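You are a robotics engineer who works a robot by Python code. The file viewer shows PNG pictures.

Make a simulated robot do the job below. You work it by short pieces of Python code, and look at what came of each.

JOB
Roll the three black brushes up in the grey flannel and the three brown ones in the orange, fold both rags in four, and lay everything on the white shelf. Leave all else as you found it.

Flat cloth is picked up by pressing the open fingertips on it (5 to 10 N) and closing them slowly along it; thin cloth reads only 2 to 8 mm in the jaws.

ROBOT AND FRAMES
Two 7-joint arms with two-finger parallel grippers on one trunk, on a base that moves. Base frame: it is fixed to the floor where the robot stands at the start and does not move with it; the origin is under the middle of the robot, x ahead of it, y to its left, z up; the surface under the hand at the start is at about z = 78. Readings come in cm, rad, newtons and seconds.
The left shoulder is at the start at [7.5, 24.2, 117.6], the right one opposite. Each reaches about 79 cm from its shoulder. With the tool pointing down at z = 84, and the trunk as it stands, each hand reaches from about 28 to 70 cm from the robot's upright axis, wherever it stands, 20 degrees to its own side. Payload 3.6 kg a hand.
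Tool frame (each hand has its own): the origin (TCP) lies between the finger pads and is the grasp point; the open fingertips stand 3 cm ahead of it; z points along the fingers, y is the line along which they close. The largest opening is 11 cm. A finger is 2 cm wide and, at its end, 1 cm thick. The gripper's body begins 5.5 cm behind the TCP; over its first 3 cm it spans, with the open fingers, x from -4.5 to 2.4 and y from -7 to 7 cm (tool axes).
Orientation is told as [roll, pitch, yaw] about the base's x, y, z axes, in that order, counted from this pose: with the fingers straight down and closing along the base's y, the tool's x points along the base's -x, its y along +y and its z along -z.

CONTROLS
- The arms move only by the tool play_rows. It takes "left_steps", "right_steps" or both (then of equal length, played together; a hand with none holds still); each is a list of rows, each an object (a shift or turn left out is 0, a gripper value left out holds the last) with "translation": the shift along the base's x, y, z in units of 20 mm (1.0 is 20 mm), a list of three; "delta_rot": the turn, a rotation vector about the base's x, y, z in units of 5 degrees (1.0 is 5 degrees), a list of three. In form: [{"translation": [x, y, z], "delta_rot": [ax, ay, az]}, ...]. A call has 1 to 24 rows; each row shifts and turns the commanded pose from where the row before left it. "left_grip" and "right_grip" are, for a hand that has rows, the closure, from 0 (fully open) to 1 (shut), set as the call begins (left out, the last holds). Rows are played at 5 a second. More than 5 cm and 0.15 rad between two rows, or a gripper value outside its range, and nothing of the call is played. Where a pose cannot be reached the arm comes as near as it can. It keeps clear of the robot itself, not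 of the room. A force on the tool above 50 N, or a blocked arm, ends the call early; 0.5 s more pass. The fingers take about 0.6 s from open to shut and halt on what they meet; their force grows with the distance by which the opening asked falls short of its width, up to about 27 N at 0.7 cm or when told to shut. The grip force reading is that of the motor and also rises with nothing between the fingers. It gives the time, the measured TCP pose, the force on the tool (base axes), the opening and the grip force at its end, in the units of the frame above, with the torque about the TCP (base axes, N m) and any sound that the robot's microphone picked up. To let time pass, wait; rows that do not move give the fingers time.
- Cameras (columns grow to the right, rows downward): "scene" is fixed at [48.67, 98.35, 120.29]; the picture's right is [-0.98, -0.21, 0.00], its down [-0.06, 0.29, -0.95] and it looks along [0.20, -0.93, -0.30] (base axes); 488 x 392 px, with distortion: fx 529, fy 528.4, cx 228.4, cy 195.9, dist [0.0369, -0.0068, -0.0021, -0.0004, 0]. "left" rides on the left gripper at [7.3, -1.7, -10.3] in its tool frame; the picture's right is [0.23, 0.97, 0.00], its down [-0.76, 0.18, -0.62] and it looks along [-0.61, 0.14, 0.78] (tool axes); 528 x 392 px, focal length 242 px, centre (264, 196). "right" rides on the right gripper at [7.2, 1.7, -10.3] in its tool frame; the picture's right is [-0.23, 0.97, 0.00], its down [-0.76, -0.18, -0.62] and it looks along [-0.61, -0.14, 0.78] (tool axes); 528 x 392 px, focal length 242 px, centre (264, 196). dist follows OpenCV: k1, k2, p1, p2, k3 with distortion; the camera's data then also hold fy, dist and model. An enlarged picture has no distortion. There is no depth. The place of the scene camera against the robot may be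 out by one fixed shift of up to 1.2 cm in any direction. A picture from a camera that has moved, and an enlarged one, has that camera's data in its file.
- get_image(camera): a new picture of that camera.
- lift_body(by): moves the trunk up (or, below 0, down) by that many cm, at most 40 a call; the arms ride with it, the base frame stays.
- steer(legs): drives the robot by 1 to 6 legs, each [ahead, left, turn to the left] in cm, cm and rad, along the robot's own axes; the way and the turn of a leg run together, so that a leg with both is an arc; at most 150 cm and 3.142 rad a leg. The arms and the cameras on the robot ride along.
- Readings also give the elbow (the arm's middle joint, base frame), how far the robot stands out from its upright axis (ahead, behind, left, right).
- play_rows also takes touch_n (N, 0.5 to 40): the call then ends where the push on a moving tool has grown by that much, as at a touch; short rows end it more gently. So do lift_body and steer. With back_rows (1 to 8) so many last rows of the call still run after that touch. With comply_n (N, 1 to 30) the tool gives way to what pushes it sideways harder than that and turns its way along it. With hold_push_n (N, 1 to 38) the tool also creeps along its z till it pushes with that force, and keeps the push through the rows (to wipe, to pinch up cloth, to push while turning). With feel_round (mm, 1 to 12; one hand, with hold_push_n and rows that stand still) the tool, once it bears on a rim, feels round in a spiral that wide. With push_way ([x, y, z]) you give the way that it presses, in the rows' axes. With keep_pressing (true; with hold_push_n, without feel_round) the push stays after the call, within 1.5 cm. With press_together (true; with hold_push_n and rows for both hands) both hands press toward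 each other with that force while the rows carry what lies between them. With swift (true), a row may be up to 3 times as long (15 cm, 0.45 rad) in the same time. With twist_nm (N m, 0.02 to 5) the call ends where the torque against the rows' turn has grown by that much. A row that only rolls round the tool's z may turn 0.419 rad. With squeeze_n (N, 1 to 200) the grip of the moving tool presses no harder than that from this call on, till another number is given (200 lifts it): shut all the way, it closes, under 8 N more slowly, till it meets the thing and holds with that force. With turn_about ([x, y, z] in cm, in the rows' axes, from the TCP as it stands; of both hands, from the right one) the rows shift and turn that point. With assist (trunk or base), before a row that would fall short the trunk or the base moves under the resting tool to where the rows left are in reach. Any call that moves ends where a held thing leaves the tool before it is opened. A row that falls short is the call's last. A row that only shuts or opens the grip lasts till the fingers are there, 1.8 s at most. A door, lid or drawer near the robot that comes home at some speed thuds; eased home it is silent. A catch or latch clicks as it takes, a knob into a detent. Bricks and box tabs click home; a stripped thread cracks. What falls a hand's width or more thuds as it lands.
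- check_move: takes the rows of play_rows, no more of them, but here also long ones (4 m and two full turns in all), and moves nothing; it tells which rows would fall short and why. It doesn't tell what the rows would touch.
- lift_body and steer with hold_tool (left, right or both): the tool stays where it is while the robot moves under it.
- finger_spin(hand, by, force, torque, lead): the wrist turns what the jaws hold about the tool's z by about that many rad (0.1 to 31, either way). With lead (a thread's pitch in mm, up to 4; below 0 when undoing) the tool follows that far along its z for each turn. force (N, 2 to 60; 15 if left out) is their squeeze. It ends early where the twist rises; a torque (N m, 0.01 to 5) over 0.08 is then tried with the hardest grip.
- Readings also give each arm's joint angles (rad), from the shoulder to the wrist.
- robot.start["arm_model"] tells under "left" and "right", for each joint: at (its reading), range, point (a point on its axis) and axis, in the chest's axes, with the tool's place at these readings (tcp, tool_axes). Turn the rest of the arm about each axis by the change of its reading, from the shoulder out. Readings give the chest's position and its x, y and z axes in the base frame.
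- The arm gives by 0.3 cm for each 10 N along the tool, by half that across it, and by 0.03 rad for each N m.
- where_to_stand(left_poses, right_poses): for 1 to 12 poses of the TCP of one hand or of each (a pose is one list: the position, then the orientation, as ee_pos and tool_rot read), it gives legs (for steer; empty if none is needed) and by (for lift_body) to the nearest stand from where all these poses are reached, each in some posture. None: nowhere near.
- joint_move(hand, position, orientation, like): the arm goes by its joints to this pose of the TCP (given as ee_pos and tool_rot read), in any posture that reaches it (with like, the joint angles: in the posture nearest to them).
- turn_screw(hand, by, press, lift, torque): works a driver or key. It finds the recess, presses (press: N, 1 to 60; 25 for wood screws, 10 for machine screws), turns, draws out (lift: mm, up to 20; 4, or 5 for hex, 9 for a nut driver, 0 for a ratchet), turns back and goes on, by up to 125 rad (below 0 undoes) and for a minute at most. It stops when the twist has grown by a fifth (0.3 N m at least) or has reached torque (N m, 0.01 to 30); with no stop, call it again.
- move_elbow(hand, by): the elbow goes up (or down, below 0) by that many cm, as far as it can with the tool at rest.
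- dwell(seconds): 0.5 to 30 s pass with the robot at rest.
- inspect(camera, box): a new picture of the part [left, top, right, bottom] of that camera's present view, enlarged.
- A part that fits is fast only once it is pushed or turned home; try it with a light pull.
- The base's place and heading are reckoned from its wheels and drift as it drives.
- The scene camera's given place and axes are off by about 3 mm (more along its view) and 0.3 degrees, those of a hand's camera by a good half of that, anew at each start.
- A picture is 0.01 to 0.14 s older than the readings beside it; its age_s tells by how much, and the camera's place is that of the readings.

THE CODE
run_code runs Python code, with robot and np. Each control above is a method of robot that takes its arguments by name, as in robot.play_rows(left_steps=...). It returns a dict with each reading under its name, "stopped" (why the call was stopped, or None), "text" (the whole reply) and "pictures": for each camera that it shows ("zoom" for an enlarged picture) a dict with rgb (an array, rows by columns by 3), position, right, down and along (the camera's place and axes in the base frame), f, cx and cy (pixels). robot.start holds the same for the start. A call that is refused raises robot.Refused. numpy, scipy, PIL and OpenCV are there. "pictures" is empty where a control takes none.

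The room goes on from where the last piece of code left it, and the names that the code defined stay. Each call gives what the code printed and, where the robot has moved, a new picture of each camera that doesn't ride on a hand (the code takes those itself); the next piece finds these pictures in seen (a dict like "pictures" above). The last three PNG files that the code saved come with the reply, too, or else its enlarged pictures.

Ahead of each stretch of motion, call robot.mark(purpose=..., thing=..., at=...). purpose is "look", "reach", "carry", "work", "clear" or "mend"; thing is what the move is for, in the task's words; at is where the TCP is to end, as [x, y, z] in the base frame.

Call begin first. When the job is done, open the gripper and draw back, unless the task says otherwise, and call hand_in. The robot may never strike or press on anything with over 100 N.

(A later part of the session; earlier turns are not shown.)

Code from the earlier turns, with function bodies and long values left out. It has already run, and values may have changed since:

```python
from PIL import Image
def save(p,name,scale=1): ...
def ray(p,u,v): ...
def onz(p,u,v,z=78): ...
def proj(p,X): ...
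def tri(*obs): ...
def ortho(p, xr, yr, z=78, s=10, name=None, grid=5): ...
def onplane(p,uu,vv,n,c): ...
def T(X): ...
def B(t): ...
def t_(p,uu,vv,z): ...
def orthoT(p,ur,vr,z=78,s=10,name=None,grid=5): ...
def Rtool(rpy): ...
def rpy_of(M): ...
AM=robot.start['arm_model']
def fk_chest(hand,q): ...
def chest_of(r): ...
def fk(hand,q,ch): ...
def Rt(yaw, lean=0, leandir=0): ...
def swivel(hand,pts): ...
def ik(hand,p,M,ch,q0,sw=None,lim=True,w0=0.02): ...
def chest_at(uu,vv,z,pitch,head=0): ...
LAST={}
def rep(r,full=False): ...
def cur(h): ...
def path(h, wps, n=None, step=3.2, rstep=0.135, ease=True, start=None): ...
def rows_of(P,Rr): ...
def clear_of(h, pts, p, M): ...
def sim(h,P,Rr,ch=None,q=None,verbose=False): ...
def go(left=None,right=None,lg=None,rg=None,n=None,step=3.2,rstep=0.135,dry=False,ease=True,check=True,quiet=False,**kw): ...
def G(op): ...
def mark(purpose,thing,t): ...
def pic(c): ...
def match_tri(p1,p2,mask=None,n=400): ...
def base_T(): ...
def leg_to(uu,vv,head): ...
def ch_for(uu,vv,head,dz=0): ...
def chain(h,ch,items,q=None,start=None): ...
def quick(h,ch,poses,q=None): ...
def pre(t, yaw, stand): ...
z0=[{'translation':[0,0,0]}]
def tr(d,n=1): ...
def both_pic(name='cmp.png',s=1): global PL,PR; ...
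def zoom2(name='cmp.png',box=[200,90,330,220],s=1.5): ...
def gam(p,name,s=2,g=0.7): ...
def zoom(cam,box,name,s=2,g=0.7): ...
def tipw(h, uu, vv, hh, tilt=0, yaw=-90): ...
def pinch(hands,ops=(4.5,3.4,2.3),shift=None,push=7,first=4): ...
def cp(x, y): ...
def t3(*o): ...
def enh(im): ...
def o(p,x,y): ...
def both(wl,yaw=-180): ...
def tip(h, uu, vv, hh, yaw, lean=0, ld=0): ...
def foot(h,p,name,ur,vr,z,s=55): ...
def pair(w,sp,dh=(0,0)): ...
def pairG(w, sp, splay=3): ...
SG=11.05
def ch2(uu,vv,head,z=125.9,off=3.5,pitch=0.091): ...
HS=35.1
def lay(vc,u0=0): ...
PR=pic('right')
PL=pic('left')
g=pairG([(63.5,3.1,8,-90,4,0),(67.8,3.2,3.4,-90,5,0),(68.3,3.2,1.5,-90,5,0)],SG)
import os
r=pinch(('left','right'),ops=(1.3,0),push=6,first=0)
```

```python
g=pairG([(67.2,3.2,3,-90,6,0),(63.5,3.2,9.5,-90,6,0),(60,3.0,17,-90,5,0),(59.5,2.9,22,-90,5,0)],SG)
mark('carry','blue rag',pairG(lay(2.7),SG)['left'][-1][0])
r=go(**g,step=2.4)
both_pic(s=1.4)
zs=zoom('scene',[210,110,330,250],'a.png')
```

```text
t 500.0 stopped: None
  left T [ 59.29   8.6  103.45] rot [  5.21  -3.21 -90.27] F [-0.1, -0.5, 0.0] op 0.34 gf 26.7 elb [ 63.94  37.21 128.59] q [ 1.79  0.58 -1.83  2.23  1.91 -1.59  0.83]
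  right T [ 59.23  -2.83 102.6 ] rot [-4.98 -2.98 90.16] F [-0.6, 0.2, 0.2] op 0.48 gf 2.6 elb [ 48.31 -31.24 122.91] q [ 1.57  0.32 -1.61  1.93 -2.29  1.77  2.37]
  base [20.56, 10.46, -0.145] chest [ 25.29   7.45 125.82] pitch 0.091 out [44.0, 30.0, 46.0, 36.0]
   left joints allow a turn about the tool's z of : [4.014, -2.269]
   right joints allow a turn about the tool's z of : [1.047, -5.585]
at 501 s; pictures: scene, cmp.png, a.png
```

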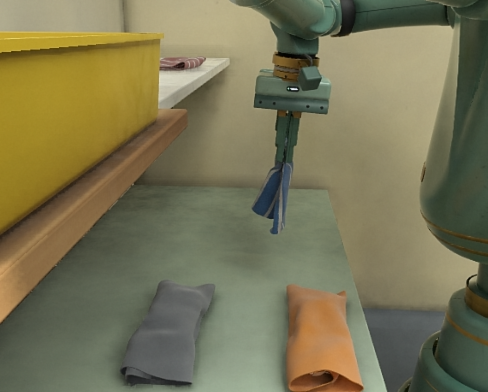

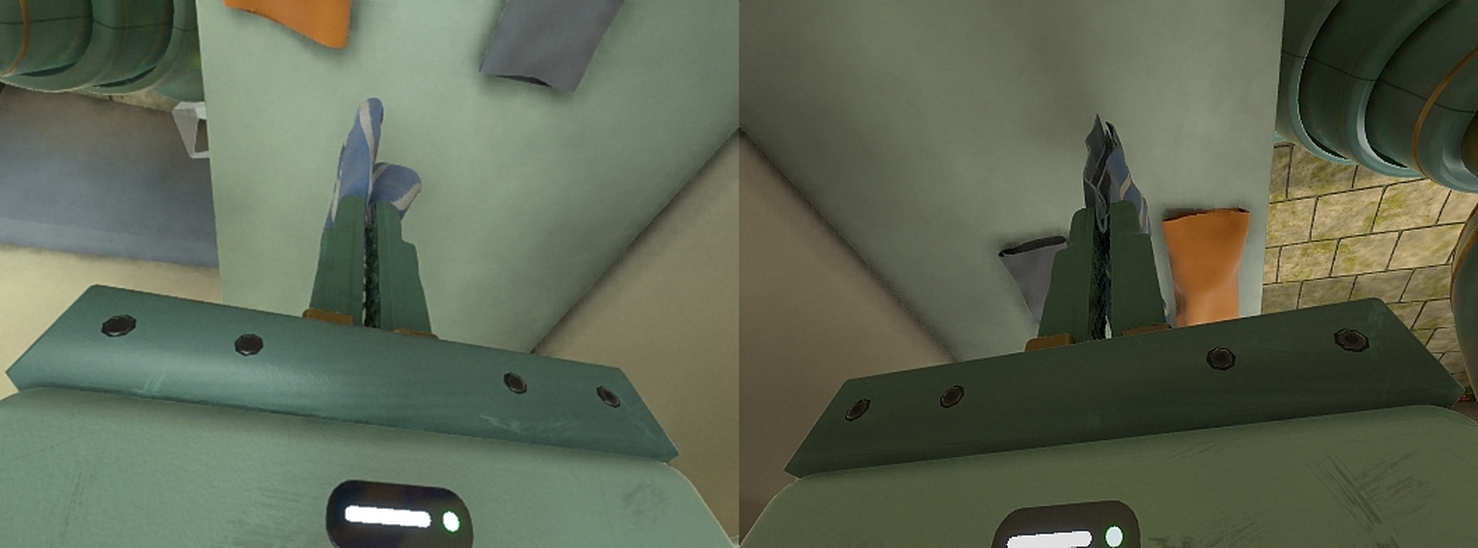

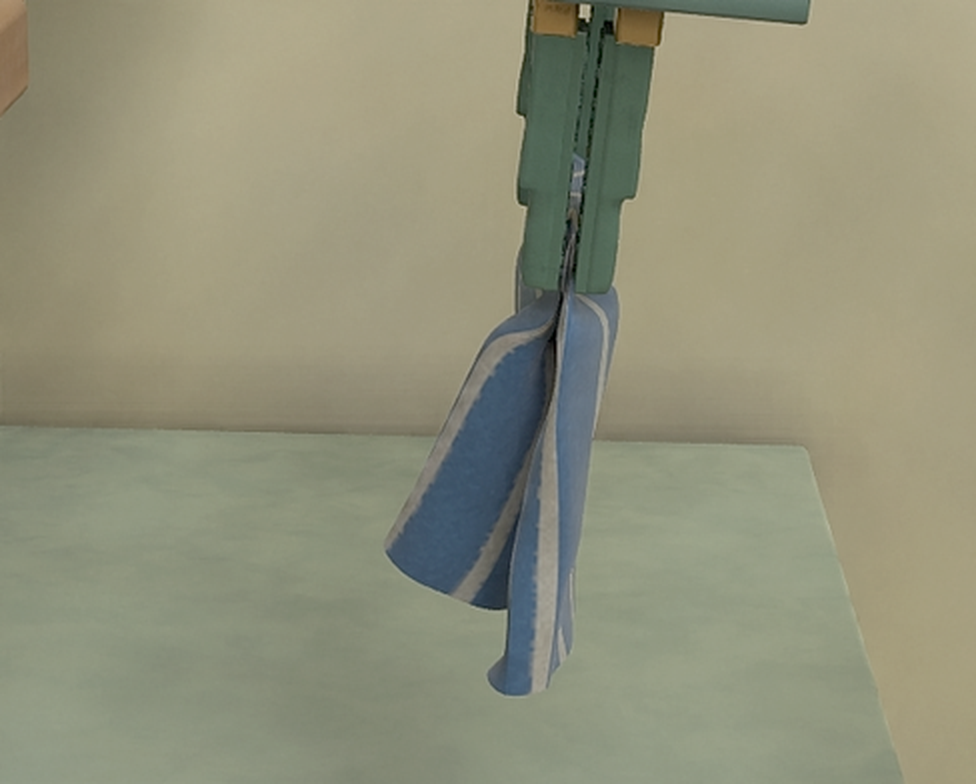

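```python
zl=zoom('left',[205,55,345,180],'a.png'); zr=zoom('right',[205,65,335,185],'b.png')
zs=zoom('scene',[245,150,315,245],'c.png')
```

```text
at 501 s; pictures: a.png, b.png, c.png
```

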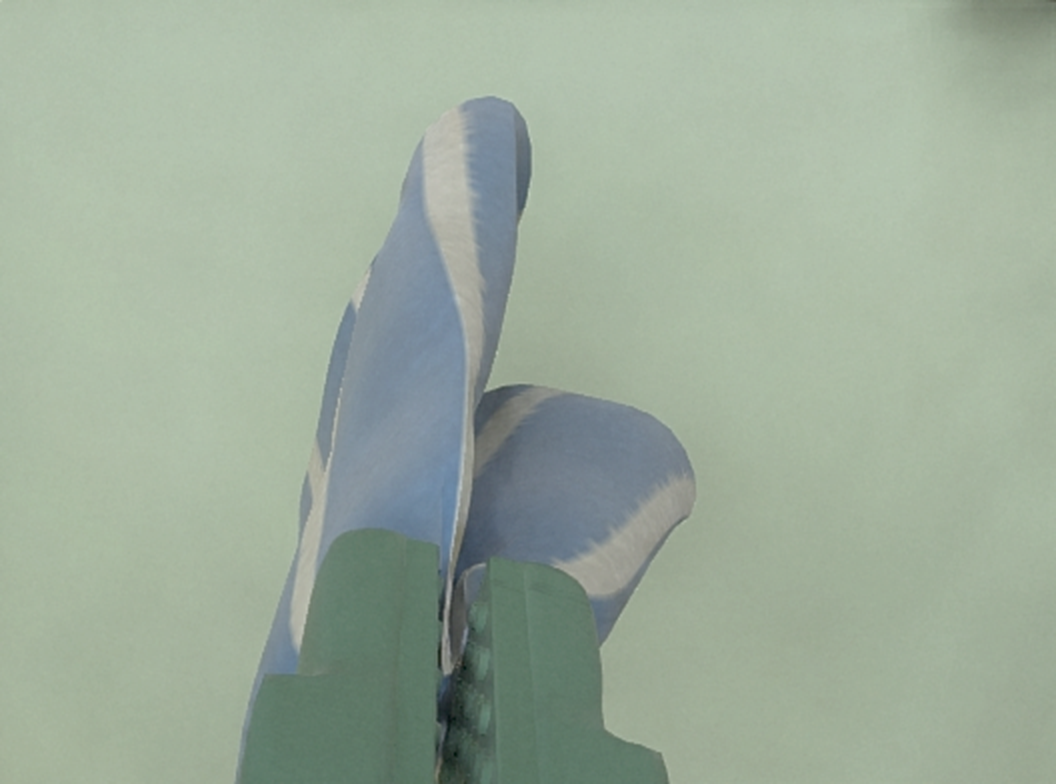

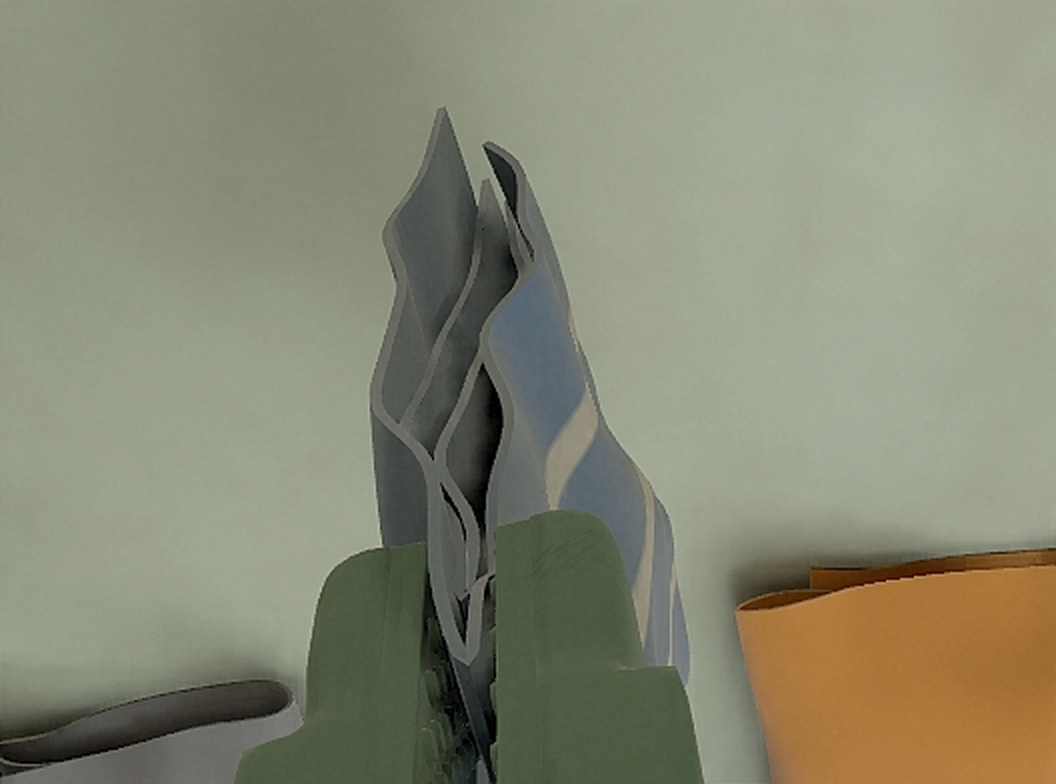

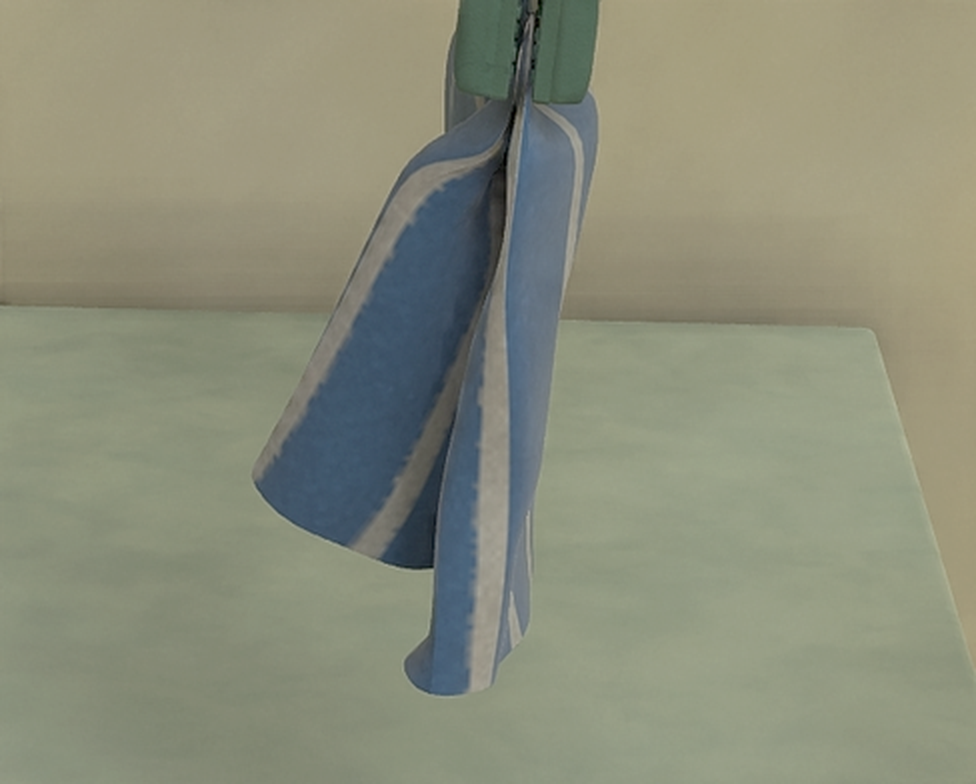

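```python
print('top stripe end',t3(o(zs,258,478),o(zl,693,495)))
print('top 2nd stripe end',t3(o(zs,368,555),o(zl,538,388)))
print('bottom stripe end',t3(o(zs,482,690),o(zl,445,115)))
for h in ('left','right'):
    P,M=cur(h);print(h,'tip',T(P+3*M[:,2]))
for a in ((443,108),(486,180),(485,145)):
    og,d=ray(zr,a[0]/2,a[1]/2);og=T(og);d=T(d)
    print([np.round(og+d*(zz-og[2])/d[2],1) for zz in (87,88,89)])
```

```text
top stripe end (array([64.52,  5.99, 91.13]), [0.26, 0.26])
top 2nd stripe end (array([62.06,  6.57, 89.65]), [0.13, 0.13])
bottom stripe end (array([59.75,  9.85, 88.03]), [0.25, 0.25])
left tip [ 59.56   8.43 100.47]
right tip [59.49 -2.68 99.62]
[array([60.9, -3.3, 87. ]), array([60.7, -3.6, 88. ]), array([60.5, -3.9, 89. ])]
[array([60.5, -2.2, 87. ]), array([60.3, -2.5, 88. ]), array([60.2, -2.8, 89. ])]
[array([60.4, -2.7, 87. ]), array([60.2, -3. , 88. ]), array([60.1, -3.3, 89. ])]
at 501 s; pictures: none, as the robot has not moved
```

```python
L=lay(2.6)
g=pairG([(59.5,2.7,HS-3,-90,6,0),(61,2.6,HS+7,-90,14,0),(68,2.6,HS+14.8,-90,30,0),(78,2.6,HS+16.3,-90,42,0),(86,2.6,HS+15.3,-90,47,0),L[0]],SG)
go(**g,dry=True)
r=go(**g,step=3.0)
both_pic(s=1.4)
```

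```text
rows 18
left sim: err 0.00 shelf 5.7 wall 59.3 end q [ 2.03  0.51 -1.6   1.49  1.63 -1.71  0.19] elb [ 62.62  35.45 136.02] sw 96
right sim: err 0.00 shelf 7.4 wall 17.1 end q [ 1.9  -0.04 -1.4   0.93 -2.38  1.38  1.92] elb [ 50.88 -20.4  133.42] sw 88
check: every row is in reach
t 505.0 stopped: None
  left T [ 87.6    8.31 129.23] rot [ 47.78  -1.89 -92.39] F [-0.2, -0.1, 0.1] op 0.31 gf 27.4 elb [ 62.74  35.44 135.69] q [ 2.02  0.51 -1.57  1.49  1.63 -1.73  0.19]
  right T [ 87.63  -3.14 128.57] rot [-47.78  -2.12  92.51] F [-0.6, -0.4, 0.2] op 0.48 gf 3.2 elb [ 50.87 -20.44 133.4 ] q [ 1.9  -0.04 -1.4   0.92 -2.38  1.38  1.91]
  base [20.56, 10.46, -0.145] chest [ 25.3    7.45 125.76] pitch 0.092 out [69.0, 30.0, 43.0, 30.0]
   left joints allow a turn about the tool's z of : [3.142, -2.793]
   right joints allow a turn about the tool's z of : [1.222, -5.061]
at 505 s; pictures: scene, cmp.png
```

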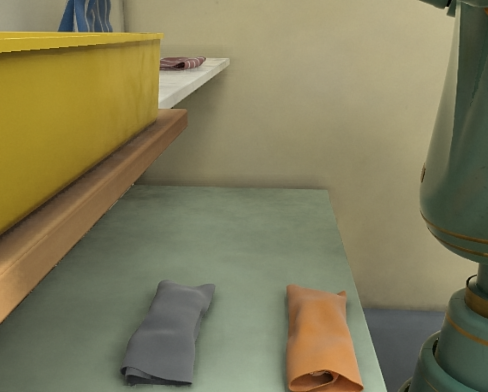

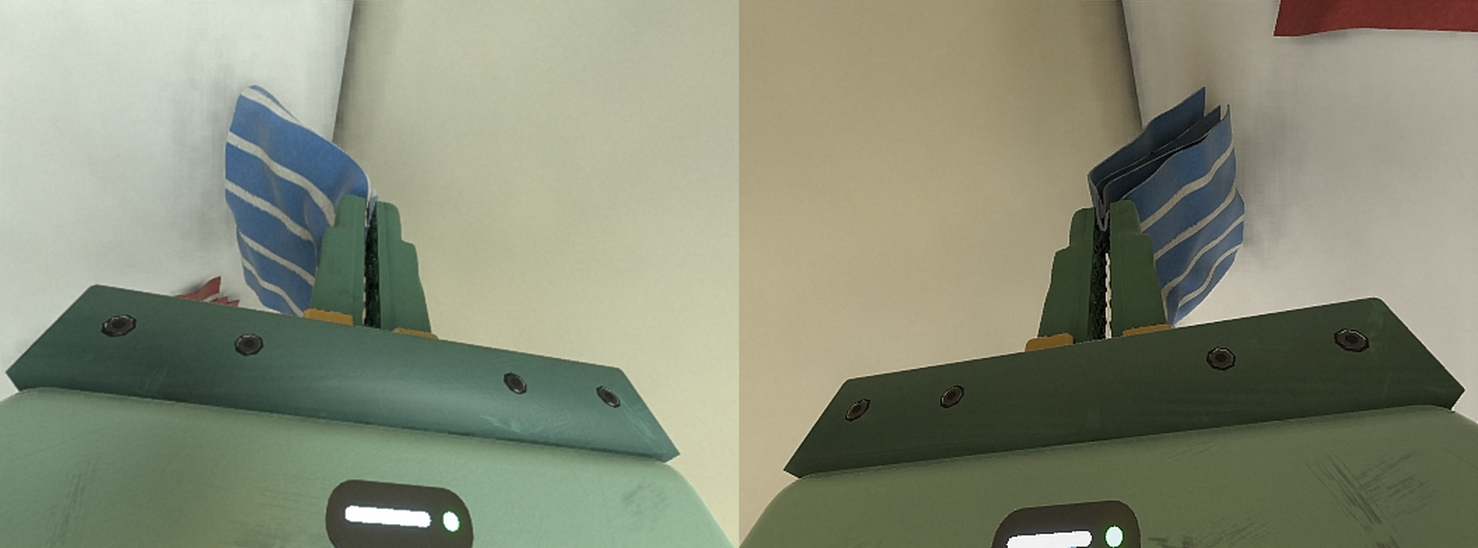

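```python
r=go(**pairG(L[1:],SG),step=1.8)
both_pic(s=1.4)
zs=zoom('scene',[90,10,235,85],'a.png')
```

```text
t 509.2 stopped: None
  left T [ 77.18   8.32 117.64] rot [ 38.1   -2.46 -91.59] F [-0.1, 0.1, -0.2] op 0.31 gf 26.9 elb [ 62.96  38.13 133.  ] q [ 1.95  0.6  -1.69  1.94  1.71 -1.81  0.61]
  right T [ 77.1   -3.05 116.86] rot [-38.27  -2.18  91.7 ] F [-0.5, -0.4, 0.0] op 0.48 gf 2.4 elb [ 49.67 -28.14 129.19] q [ 1.77  0.21 -1.51  1.57 -2.5   1.56  2.25]
  base [20.56, 10.46, -0.145] chest [ 25.31   7.46 125.75] pitch 0.092 out [59.0, 30.0, 46.0, 34.0]
   left joints allow a turn about the tool's z of : [3.665, -2.443]
   right joints allow a turn about the tool's z of : [1.047, -5.585]
at 509 s; pictures: scene, cmp.png, a.png
```

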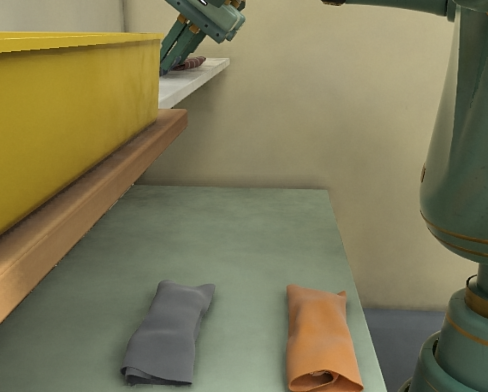

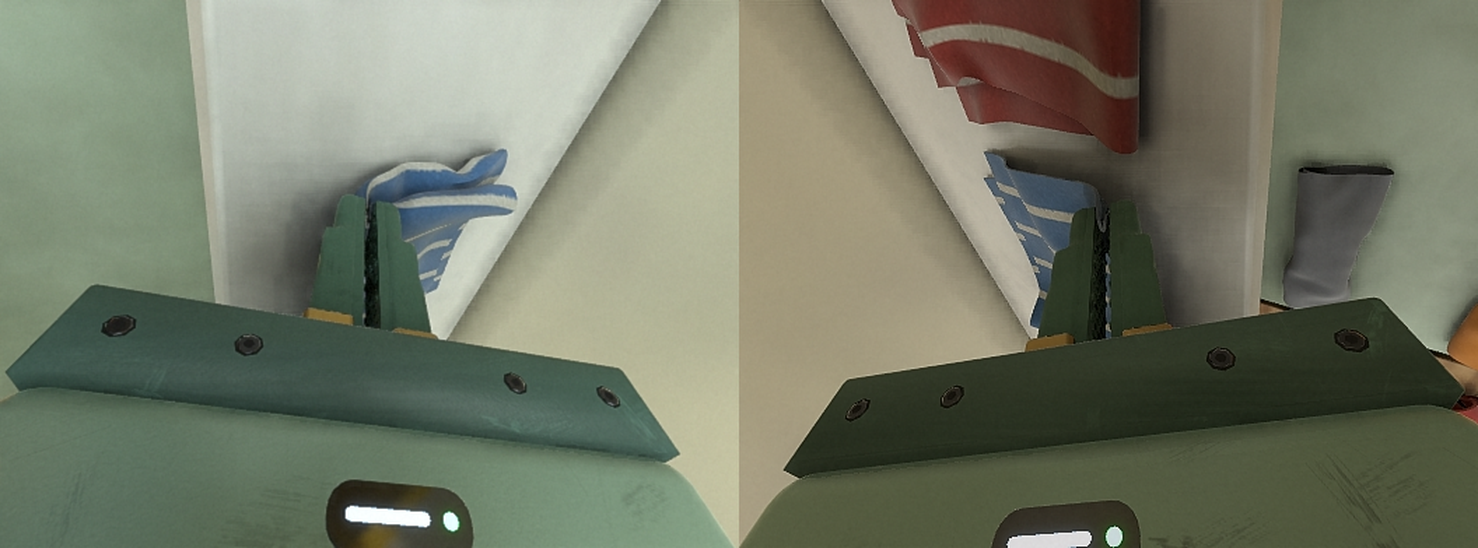

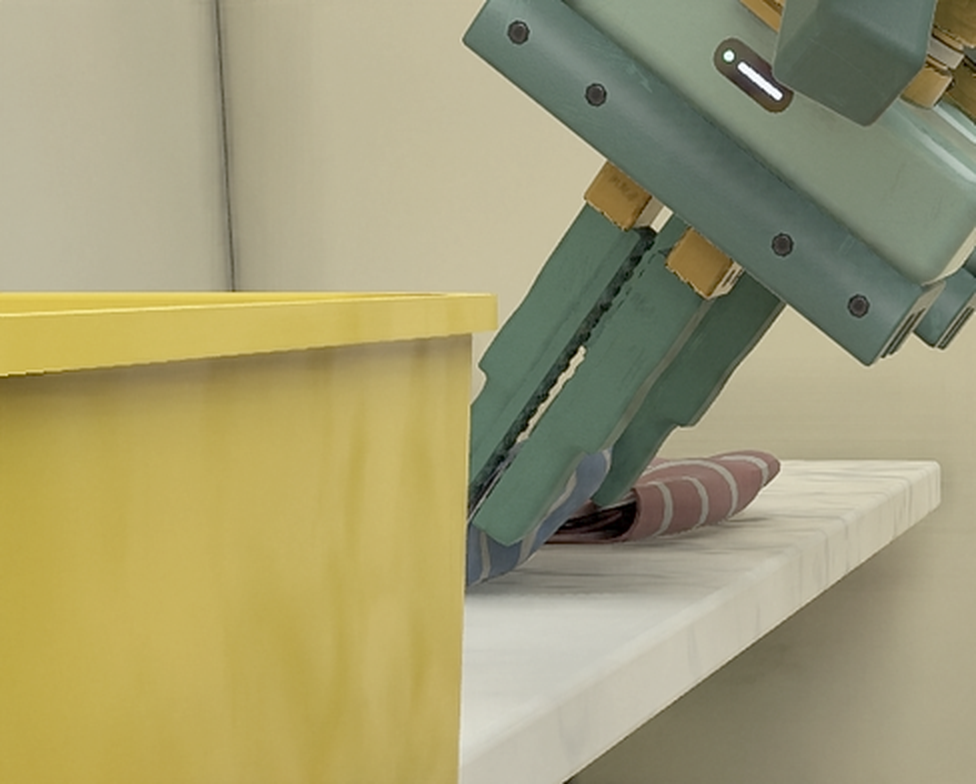

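```python
w3=[(78.7,2.6,HS+1.15,-90,37,0),(75.7,2.6,HS+1.7,-90,33,0),(73,2.6,HS+4.6,-90,22,0)]
g=pairG(w3,SG)
mark('clear','blue rag',g['left'][-1][0])
go(**g,n=8,lg=G(1.7),rg=G(1.7))
both_pic(s=1.5)
zl=zoom('left',[235,80,425,240],'a.png'); zr=zoom('right',[95,80,295,240],'b.png')
```

```text
t 511.3 stopped: None
  left T [ 71.84   8.23 120.96] rot [ 22.12  -2.81 -91.36] F [-0.2, -0.1, -0.5] op 1.73 gf 0.1 elb [ 61.82  37.97 136.62] q [ 2.08  0.59 -1.65  1.9   2.16 -1.88  0.58]
  right T [ 71.88  -3.08 120.39] rot [-21.89  -2.81  91.25] F [-0.3, -0.4, 0.4] op 1.67 gf 0.0 elb [ 48.9  -27.86 133.31] q [ 1.9   0.21 -1.49  1.53 -2.21  1.79  2.08]
  base [20.56, 10.46, -0.145] chest [ 25.31   7.43 125.88] pitch 0.091 out [55.0, 30.0, 45.0, 34.0]
   left joints allow a turn about the tool's z of : [4.189, -2.967]
   right joints allow a turn about the tool's z of : [1.222, -5.236]
at 511 s; pictures: scene, cmp.png, a.png, b.png
```

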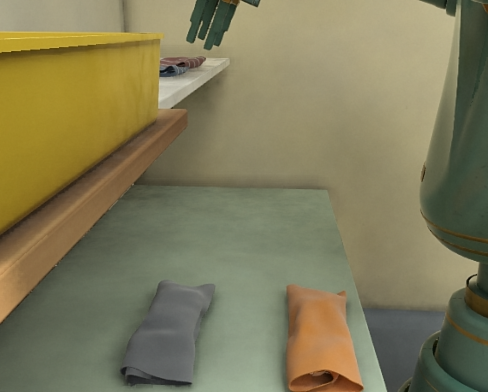

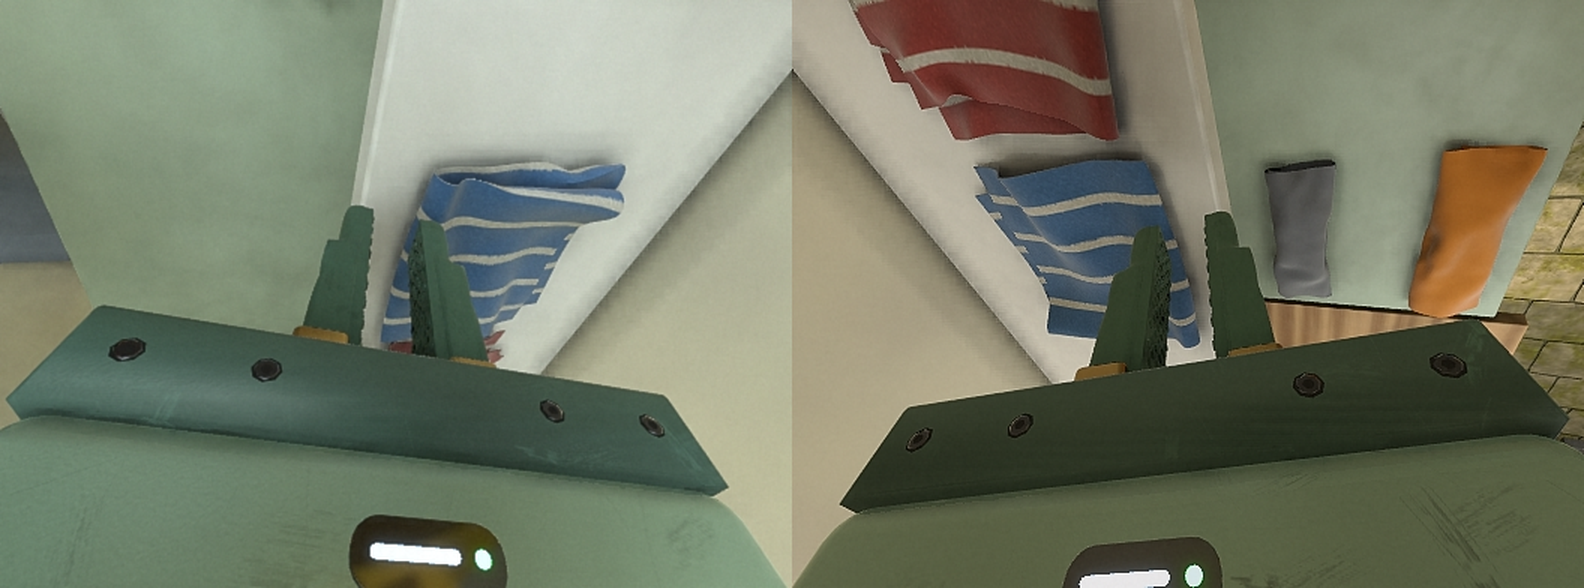

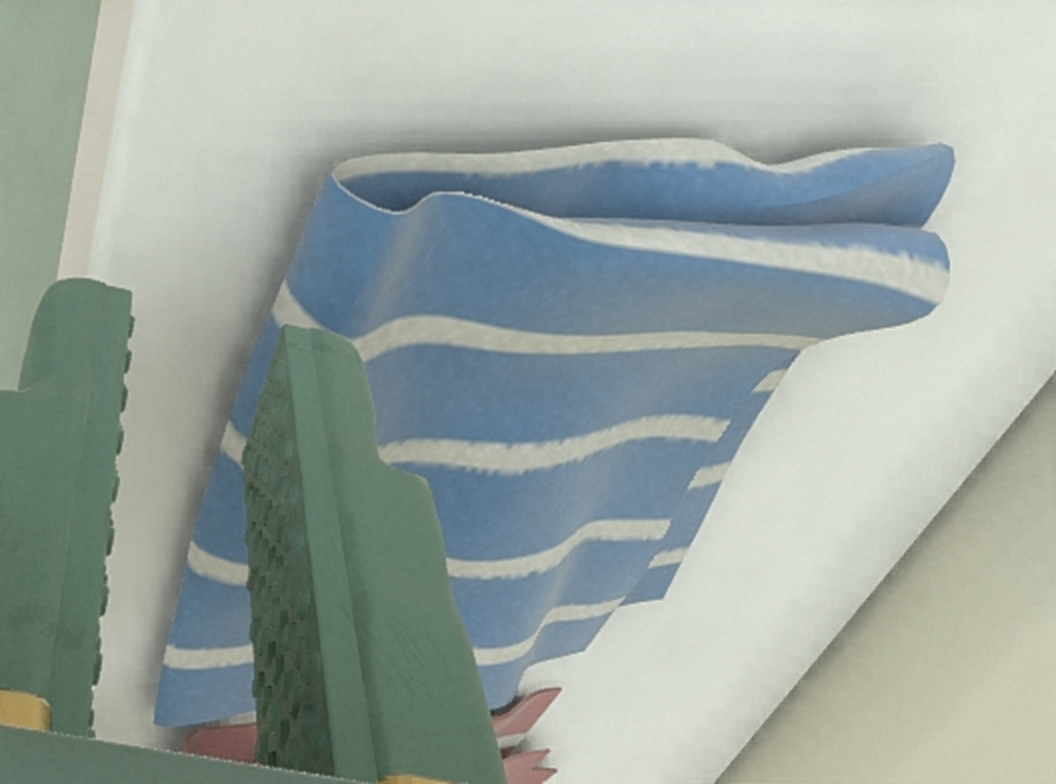

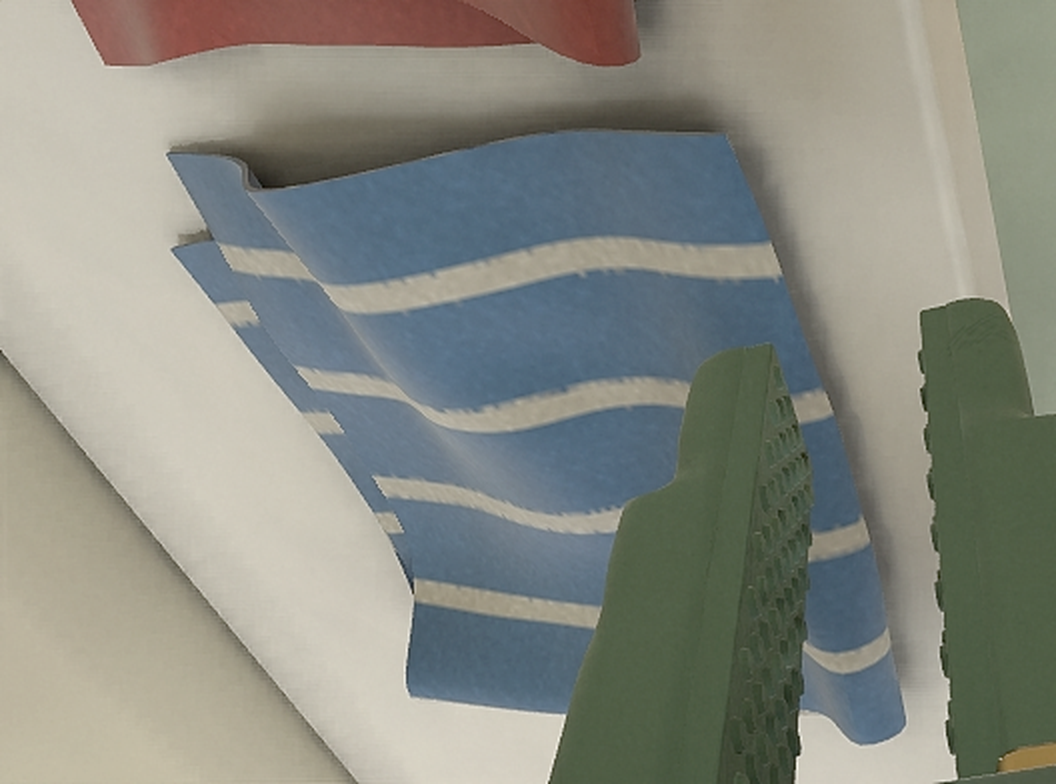

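```python
orthoT(PL,(70,104),(-10,44),113.5,20,'a.png',2)
orthoT(PR,(44,86),(6,44),81.0,20,'b.png',2)
print('blue left bottom corner',T(onz(zl,950/2,147/2,114.2)),T(onz(zl,690/2,139/2,113.8)),T(onz(zl,340/2,160/2,114)))
S=pic('scene')
orthoT(S,(44,86),(6,44),81.0,20,'c.png',2)
```

```text
blue left bottom corner [ 90.03  10.29 114.2 ] [ 83.78   9.86 113.8 ] [ 76.68   9.15 114.  ]
at 511 s; pictures: a.png, b.png, c.png
```

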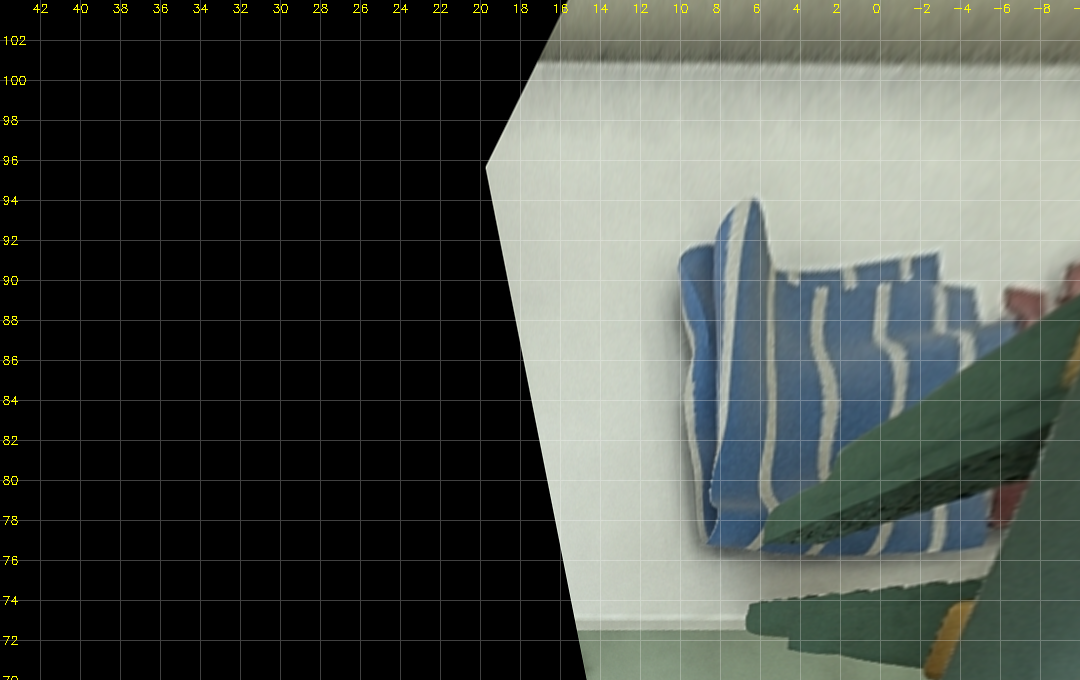

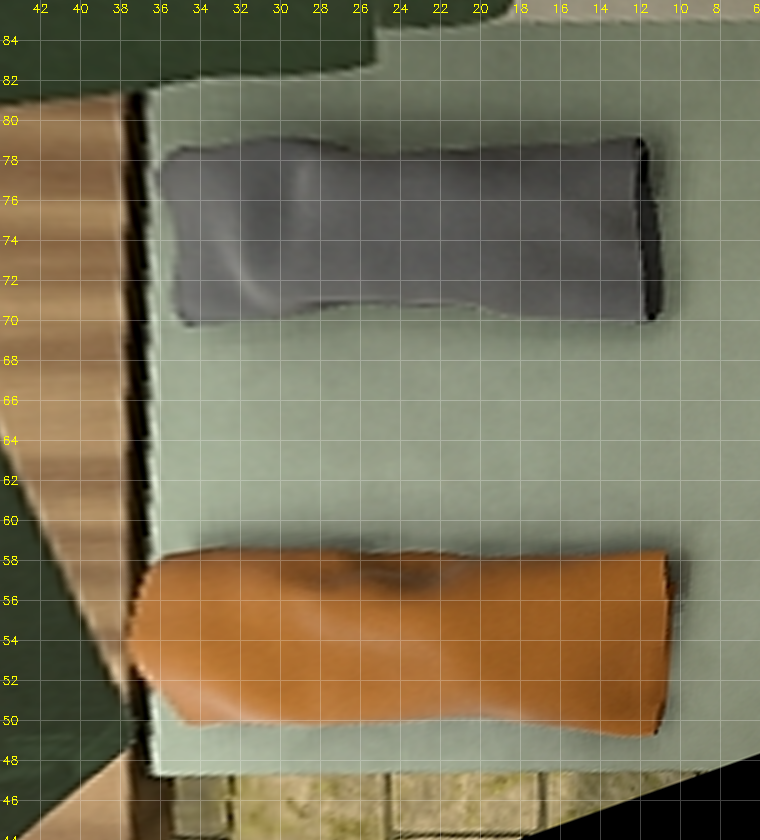

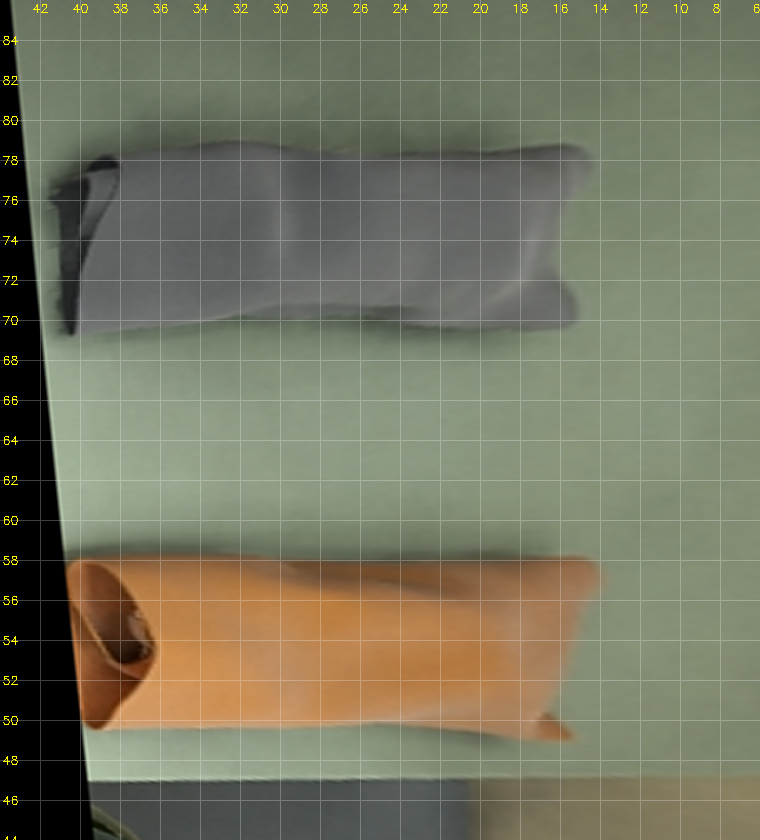

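```python
chL=ch_for(21.6,8,-15,10);chH=chest_of(LAST['r'])
W1=[tip('left',64,13,HS+4,-90,10,0),tip('left',59,22,HS-1,-90)]
q,st=chain('left',chH,[('to front',W1)])
st2=(st[0]-np.array([0,0,14]),st[1])
q,st=chain('left',chL,[('hold',[(T(st2[0])+np.array([0,0,-0.1]),None)]),('in',[tip('left',63,24.5,10,-90),tip('left',72,25,5.5,-90),tip('left',74.7,25,3.5,-90),tip('left',74.7,25,0.5,-90)]),
  ('out',[tip('left',74,25,3.5,-90),tip('left',68,25,6,-90),tip('left',63,25,13,-90),tip('left',61,25,24,-90)])],q=q,start=st2)
st2=(st[0]+np.array([0,0,14]),st[1])
q,st=chain('left',chH,[('hold',[(T(st2[0])+np.array([0,0,0.1]),None)]),('over',[tip('left',70,25,HS+3,-90),tip('left',84,25,HS+2,-90),tip('left',89,25,HS+1.0,-90),tip('left',89,25,HS+0.3,-90)]),('up',[tip('left',88.5,25,HS+5,-90),tip('left',78,24,HS+7,-90)])],q=q,start=st2)
```

```text
to front: left sim: err 0.00 shelf 10.9 wall 59.2 end q [ 2.14  1.05 -1.74  2.36  2.53 -1.92  0.61] elb [ 55.89  50.76 133.51] sw 96
hold: left sim: err 0.00 shelf 4.1 wall 72.0 end q [ 2.26  1.11 -1.69  2.48  2.57 -1.94  0.69] elb [ 57.92  50.88 118.86] sw 94
in: left sim: err 0.00 shelf -0.0 wall 72.0 end q [ 1.68  1.05 -1.78  1.9   1.87 -1.55  0.03] elb [ 60.68  49.02 109.08] sw 99
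out: left sim: err 0.00 shelf 0.1 wall 75.0 end q [ 2.39  1.2  -1.7   2.38  2.76 -2.11  0.62] elb [ 55.42  52.91 119.28] sw 90
hold: left sim: err 0.00 shelf 12.7 wall 75.0 end q [ 2.25  1.13 -1.75  2.27  2.7  -2.08  0.54] elb [ 53.73  52.66 134.15] sw 92
over: left sim: err 0.00 shelf 6.7 wall 75.0 end q [ 1.87  0.6  -1.64  0.89  2.41 -2.14 -0.27] elb [ 63.43  37.76 131.31] sw 91
up: left sim: err 0.00 shelf 6.7 wall 74.0 end q [ 2.14  0.83 -1.74  1.5   2.67 -2.22  0.16] elb [ 59.22  44.99 135.93] sw 94
at 511 s; pictures: none, as the robot has not moved
```

```python
rg=np.array(AM['left']['range']);print(rg.T)
for nm,ch in (('+8',chH),('0',ch_for(21.6,8,-15,16)),('-6',chL)):
  for hh in (0.5,4):
    t,M=tip('left',74.7,25,hh,-90)
    for sw in (100,85,70,55):
        q,e=ik('left',B(t),M,ch,np.array([1.68,1.05,-1.78,1.9,1.87,-1.55,0.03]),sw=sw,w0=0.002);pts=fk('left',q,ch)[0]
        print(nm,hh,sw,'e%.2f'%e,q,'elb',T(pts[3]),'wr',T(pts[5]),'clear %.1f'%clear_of('left',pts,B(t),M)[0])
```

```text
[[-1.15 -0.4  -2.57  0.03 -2.86 -2.86 -3.  ]
 [ 2.97  2.57  2.57  2.51  2.86  2.86  3.  ]]
+8 0.5 100 e0.00 [ 1.22  0.82 -1.72  1.48  1.64 -1.27 -0.2 ] elb [ 59.21  44.86 115.31] wr [ 74.7   25.   101.04] clear 0.1
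+8 0.5 85 e0.00 [ 0.97  0.81 -1.34  1.48  1.55 -1.49 -0.19] elb [ 56.85  45.37 111.27] wr [ 74.7   25.   101.04] clear 2.3
+8 0.5 70 e0.00 [ 0.75  0.75 -0.99  1.48  1.47 -1.69 -0.2 ] elb [ 54.4   44.66 107.32] wr [ 74.7   25.   101.04] clear 4.2
+8 0.5 55 e0.00 [ 0.59  0.63 -0.68  1.48  1.38 -1.88 -0.23] elb [ 52.01  42.77 103.74] wr [ 74.7   25.   101.04] clear 5.3
+8 4 100 e0.00 [ 1.3   0.87 -1.74  1.57  1.69 -1.34 -0.15] elb [ 59.35  45.91 117.38] wr [ 74.7   25.   104.54] clear -0.9
+8 4 85 e0.00 [ 1.03  0.86 -1.34  1.57  1.62 -1.57 -0.13] elb [ 57.13  46.42 112.95] wr [ 74.7   25.   104.54] clear 0.3
+8 4 70 e0.00 [ 0.79  0.79 -0.97  1.57  1.56 -1.79 -0.12] elb [ 54.8   45.62 108.61] wr [ 74.7   25.   104.54] clear 1.6
+8 4 55 e0.00 [ 0.61  0.67 -0.66  1.57  1.48 -2.   -0.14] elb [ 52.51  43.59 104.67] wr [ 74.7   25.   104.54] clear 1.8
0 0.5 100 e0.00 [ 1.46  0.94 -1.77  1.7   1.77 -1.42 -0.09] elb [ 59.64  47.12 112.08] wr [ 74.7   25.   101.04] clear 0.2
0 0.5 85 e0.00 [ 1.14  0.93 -1.33  1.7   1.72 -1.67 -0.05] elb [ 57.64  47.58 107.12] wr [ 74.7   25.   101.04] clear 3.4
0 0.5 70 e0.00 [ 0.87  0.85 -0.93  1.7   1.68 -1.92 -0.02] elb [ 55.53  46.65 102.26] wr [ 74.7   25.   101.04] clear 5.3
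0 0.5 55 e0.00 [ 0.68  0.72 -0.62  1.7   1.64 -2.17  0.01] elb [53.45 44.4  97.86] wr [ 74.7   25.   101.04] clear 5.3
0 4 100 e0.00 [ 1.56  0.97 -1.8   1.76  1.84 -1.48 -0.05] elb [ 59.57  47.74 114.13] wr [ 74.7   25.   104.54] clear -0.2
0 4 85 e0.00 [ 1.22  0.97 -1.34  1.76  1.81 -1.75  0.01] elb [ 57.9   48.18 108.87] wr [ 74.7   25.   104.54] clear 1.1
0 4 70 e0.00 [ 0.93  0.88 -0.93  1.76  1.78 -2.02  0.06] elb [ 56.11  47.18 103.73] wr [ 74.7   25.   104.54] clear 1.8
0 4 55 e0.00 [ 0.73  0.74 -0.61  1.76  1.77 -2.3   0.12] elb [54.32 44.81 99.06] wr [ 74.7   25.   104.54] clear 1.8
-6 0.5 100 e0.00 [ 1.72  1.04 -1.83  1.9   1.88 -1.52  0.02] elb [ 60.82  48.91 109.64] wr [ 74.7   25.   101.04] clear 0.4
-6 0.5 85 e0.00 [ 1.31  1.04 -1.31  1.9   1.86 -1.81  0.1 ] elb [ 59.28  49.33 103.93] wr [ 74.7   25.   101.04] clear 4.4
-6 0.5 70 e0.00 [ 0.98  0.95 -0.87  1.9   1.87 -2.11  0.18] elb [57.61 48.21 98.36] wr [ 74.7   25.   101.04] clear 5.3
-6 0.5 55 e0.00 [ 0.77  0.79 -0.55  1.9   1.92 -2.44  0.29] elb [55.94 45.64 93.3 ] wr [ 74.7   25.   101.04] clear 5.3
-6 4 100 e0.00 [ 1.84  1.06 -1.87  1.94  1.97 -1.58  0.05] elb [ 60.61  49.26 111.67] wr [ 74.7   25.   104.54] clear -0.7
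-6 4 85 e0.00 [ 1.41  1.06 -1.33  1.94  1.97 -1.88  0.15] elb [ 59.55  49.63 105.76] wr [ 74.7   25.   104.54] clear 1.7
-6 4 70 e0.00 [ 1.06  0.97 -0.87  1.94  2.   -2.2   0.26] elb [ 58.35  48.45 100.  ] wr [ 74.7   25.   104.54] clear 1.8
-6 4 55 e0.00 [ 0.84  0.81 -0.55  1.94  2.11 -2.58  0.44] elb [57.1  45.8  94.76] wr [ 74.7   25.   104.54] clear 1.8
at 511 s; pictures: none, as the robot has not moved
```

```python
W1=[tip('left',64,12,HS+3,-90,10,0),tip('left',60,19,HS-4,-90),tip('left',61,23,18,-90)]
q,st=chain('left',chH,[('to front',W1)])
print('elbow',T(fk('left',q,chH)[0][3]))
for sw in (72,62):
    q2,e=ik('left',st[0],st[1],chH,q,sw=sw,w0=0.002);print('SW',sw,q2,T(fk('left',q2,chH)[0][3]))
    q3,st3=chain('left',chH,[('in',[tip('left',65,24.5,8.5,-90),tip('left',71.5,25,4.3,-90),tip('left',74.7,25,3.3,-90),tip('left',74.7,25,0.5,-90)]),
      ('out',[tip('left',74,25,2.8,-90),tip('left',68,25,5,-90),tip('left',63,25,13,-90),tip('left',62,25,24,-90),tip('left',63,25,HS+1,-90)]),
      ('over',[tip('left',70,25,HS+3,-90),tip('left',84,25,HS+2,-90),tip('left',89,25,HS+1.0,-90),tip('left',89,25,HS+0.3,-90)]),
      ('up',[tip('left',88.5,25,HS+5,-90),tip('left',78,24,HS+7,-90),tip('left',62,22,HS+4,-110)]),
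      ('to orange',[tip('left',56,23,25,-170),tip('left',54.3,24.5,12,-245),tip('left',54.1,24.5,5,-273),tip('left',54.1,24.5,0.5,-273)]),
      ('orange up',[tip('left',54.1,24.5,8,-273),tip('left',54,23,18,-230),tip('left',55,23,28,-160),tip('left',58,24,HS+1,-100),tip('left',66,25,HS+3,-90),tip('left',79,25,HS+1,-90)])],q=q2,start=st)
```

```text
to front: left sim: err 0.00 shelf 5.4 wall 59.2 end q [ 1.66  1.08 -1.85  2.32  1.87 -1.63  0.45] elb [ 57.03  50.95 124.95] sw 98
elbow [ 57.03  50.95 124.95]
SW 72 [ 0.87  1.01 -0.95  2.32  2.02 -2.22  0.64] [ 54.    50.67 113.67]
in: left sim: err 0.00 shelf 1.7 wall 73.0 end q [ 0.68  0.7  -0.85  1.48  1.44 -1.77 -0.21] elb [ 53.37  44.   105.75] sw 64
out: left sim: err 0.00 shelf 2.5 wall 75.0 end q [ 1.62  1.09 -1.11  2.22  2.78 -2.47  0.83] elb [ 56.74  51.28 126.24] sw 76
over: left sim: err 0.00 shelf 0.4 wall 75.0 end q [ 1.53  0.47 -0.73  0.89  2.21 -2.85  0.18] elb [ 64.49  34.73 124.  ] sw 46
up: left sim: err 0.00 shelf 3.0 wall 71.5 end q [ 1.81  0.99 -1.22  2.19  2.86 -2.43  0.56] elb [ 58.43  48.88 129.5 ] sw 80
to orange: left sim: err 0.78 shelf 4.5 wall 68.7 end q [ 0.03  0.76 -0.62  2.19  1.21 -1.99 -3.  ] elb [ 39.77  49.63 101.91] sw 54
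orange up: left sim: err 1.51 shelf 5.3 wall 68.3 end q [ 2.47  0.68 -2.49  1.55  2.66 -1.56 -0.35] elb [ 56.89  42.77 142.42] sw 126
SW 62 [ 0.68  0.9  -0.71  2.32  2.14 -2.5   0.77] [ 52.55  49.2  109.58]
in: left sim: err 0.00 shelf 1.7 wall 73.0 end q [ 0.51  0.53 -0.49  1.48  1.31 -2.01 -0.27] elb [ 50.37  40.68 101.45] sw 44
out: left sim: err 0.00 shelf 2.5 wall 75.0 end q [ 1.53  1.06 -1.    2.22  2.85 -2.58  0.93] elb [ 57.14  50.82 124.94] sw 73
over: left sim: err 0.00 shelf 0.2 wall 75.0 end q [ 1.53  0.47 -0.73  0.89  2.21 -2.85  0.18] elb [ 64.49  34.73 124.  ] sw 46
up: left sim: err 0.00 shelf 3.0 wall 71.5 end q [ 1.81  0.99 -1.22  2.19  2.86 -2.43  0.56] elb [ 58.43  48.88 129.5 ] sw 80
to orange: left sim: err 0.78 shelf 4.5 wall 68.7 end q [ 0.03  0.76 -0.62  2.19  1.21 -1.99 -3.  ] elb [ 39.77  49.63 101.91] sw 54
orange up: left sim: err 1.51 shelf 5.3 wall 68.3 end q [ 2.47  0.68 -2.49  1.55  2.66 -1.56 -0.35] elb [ 56.89  42.77 142.42] sw 126
at 511 s; pictures: none, as the robot has not moved
```

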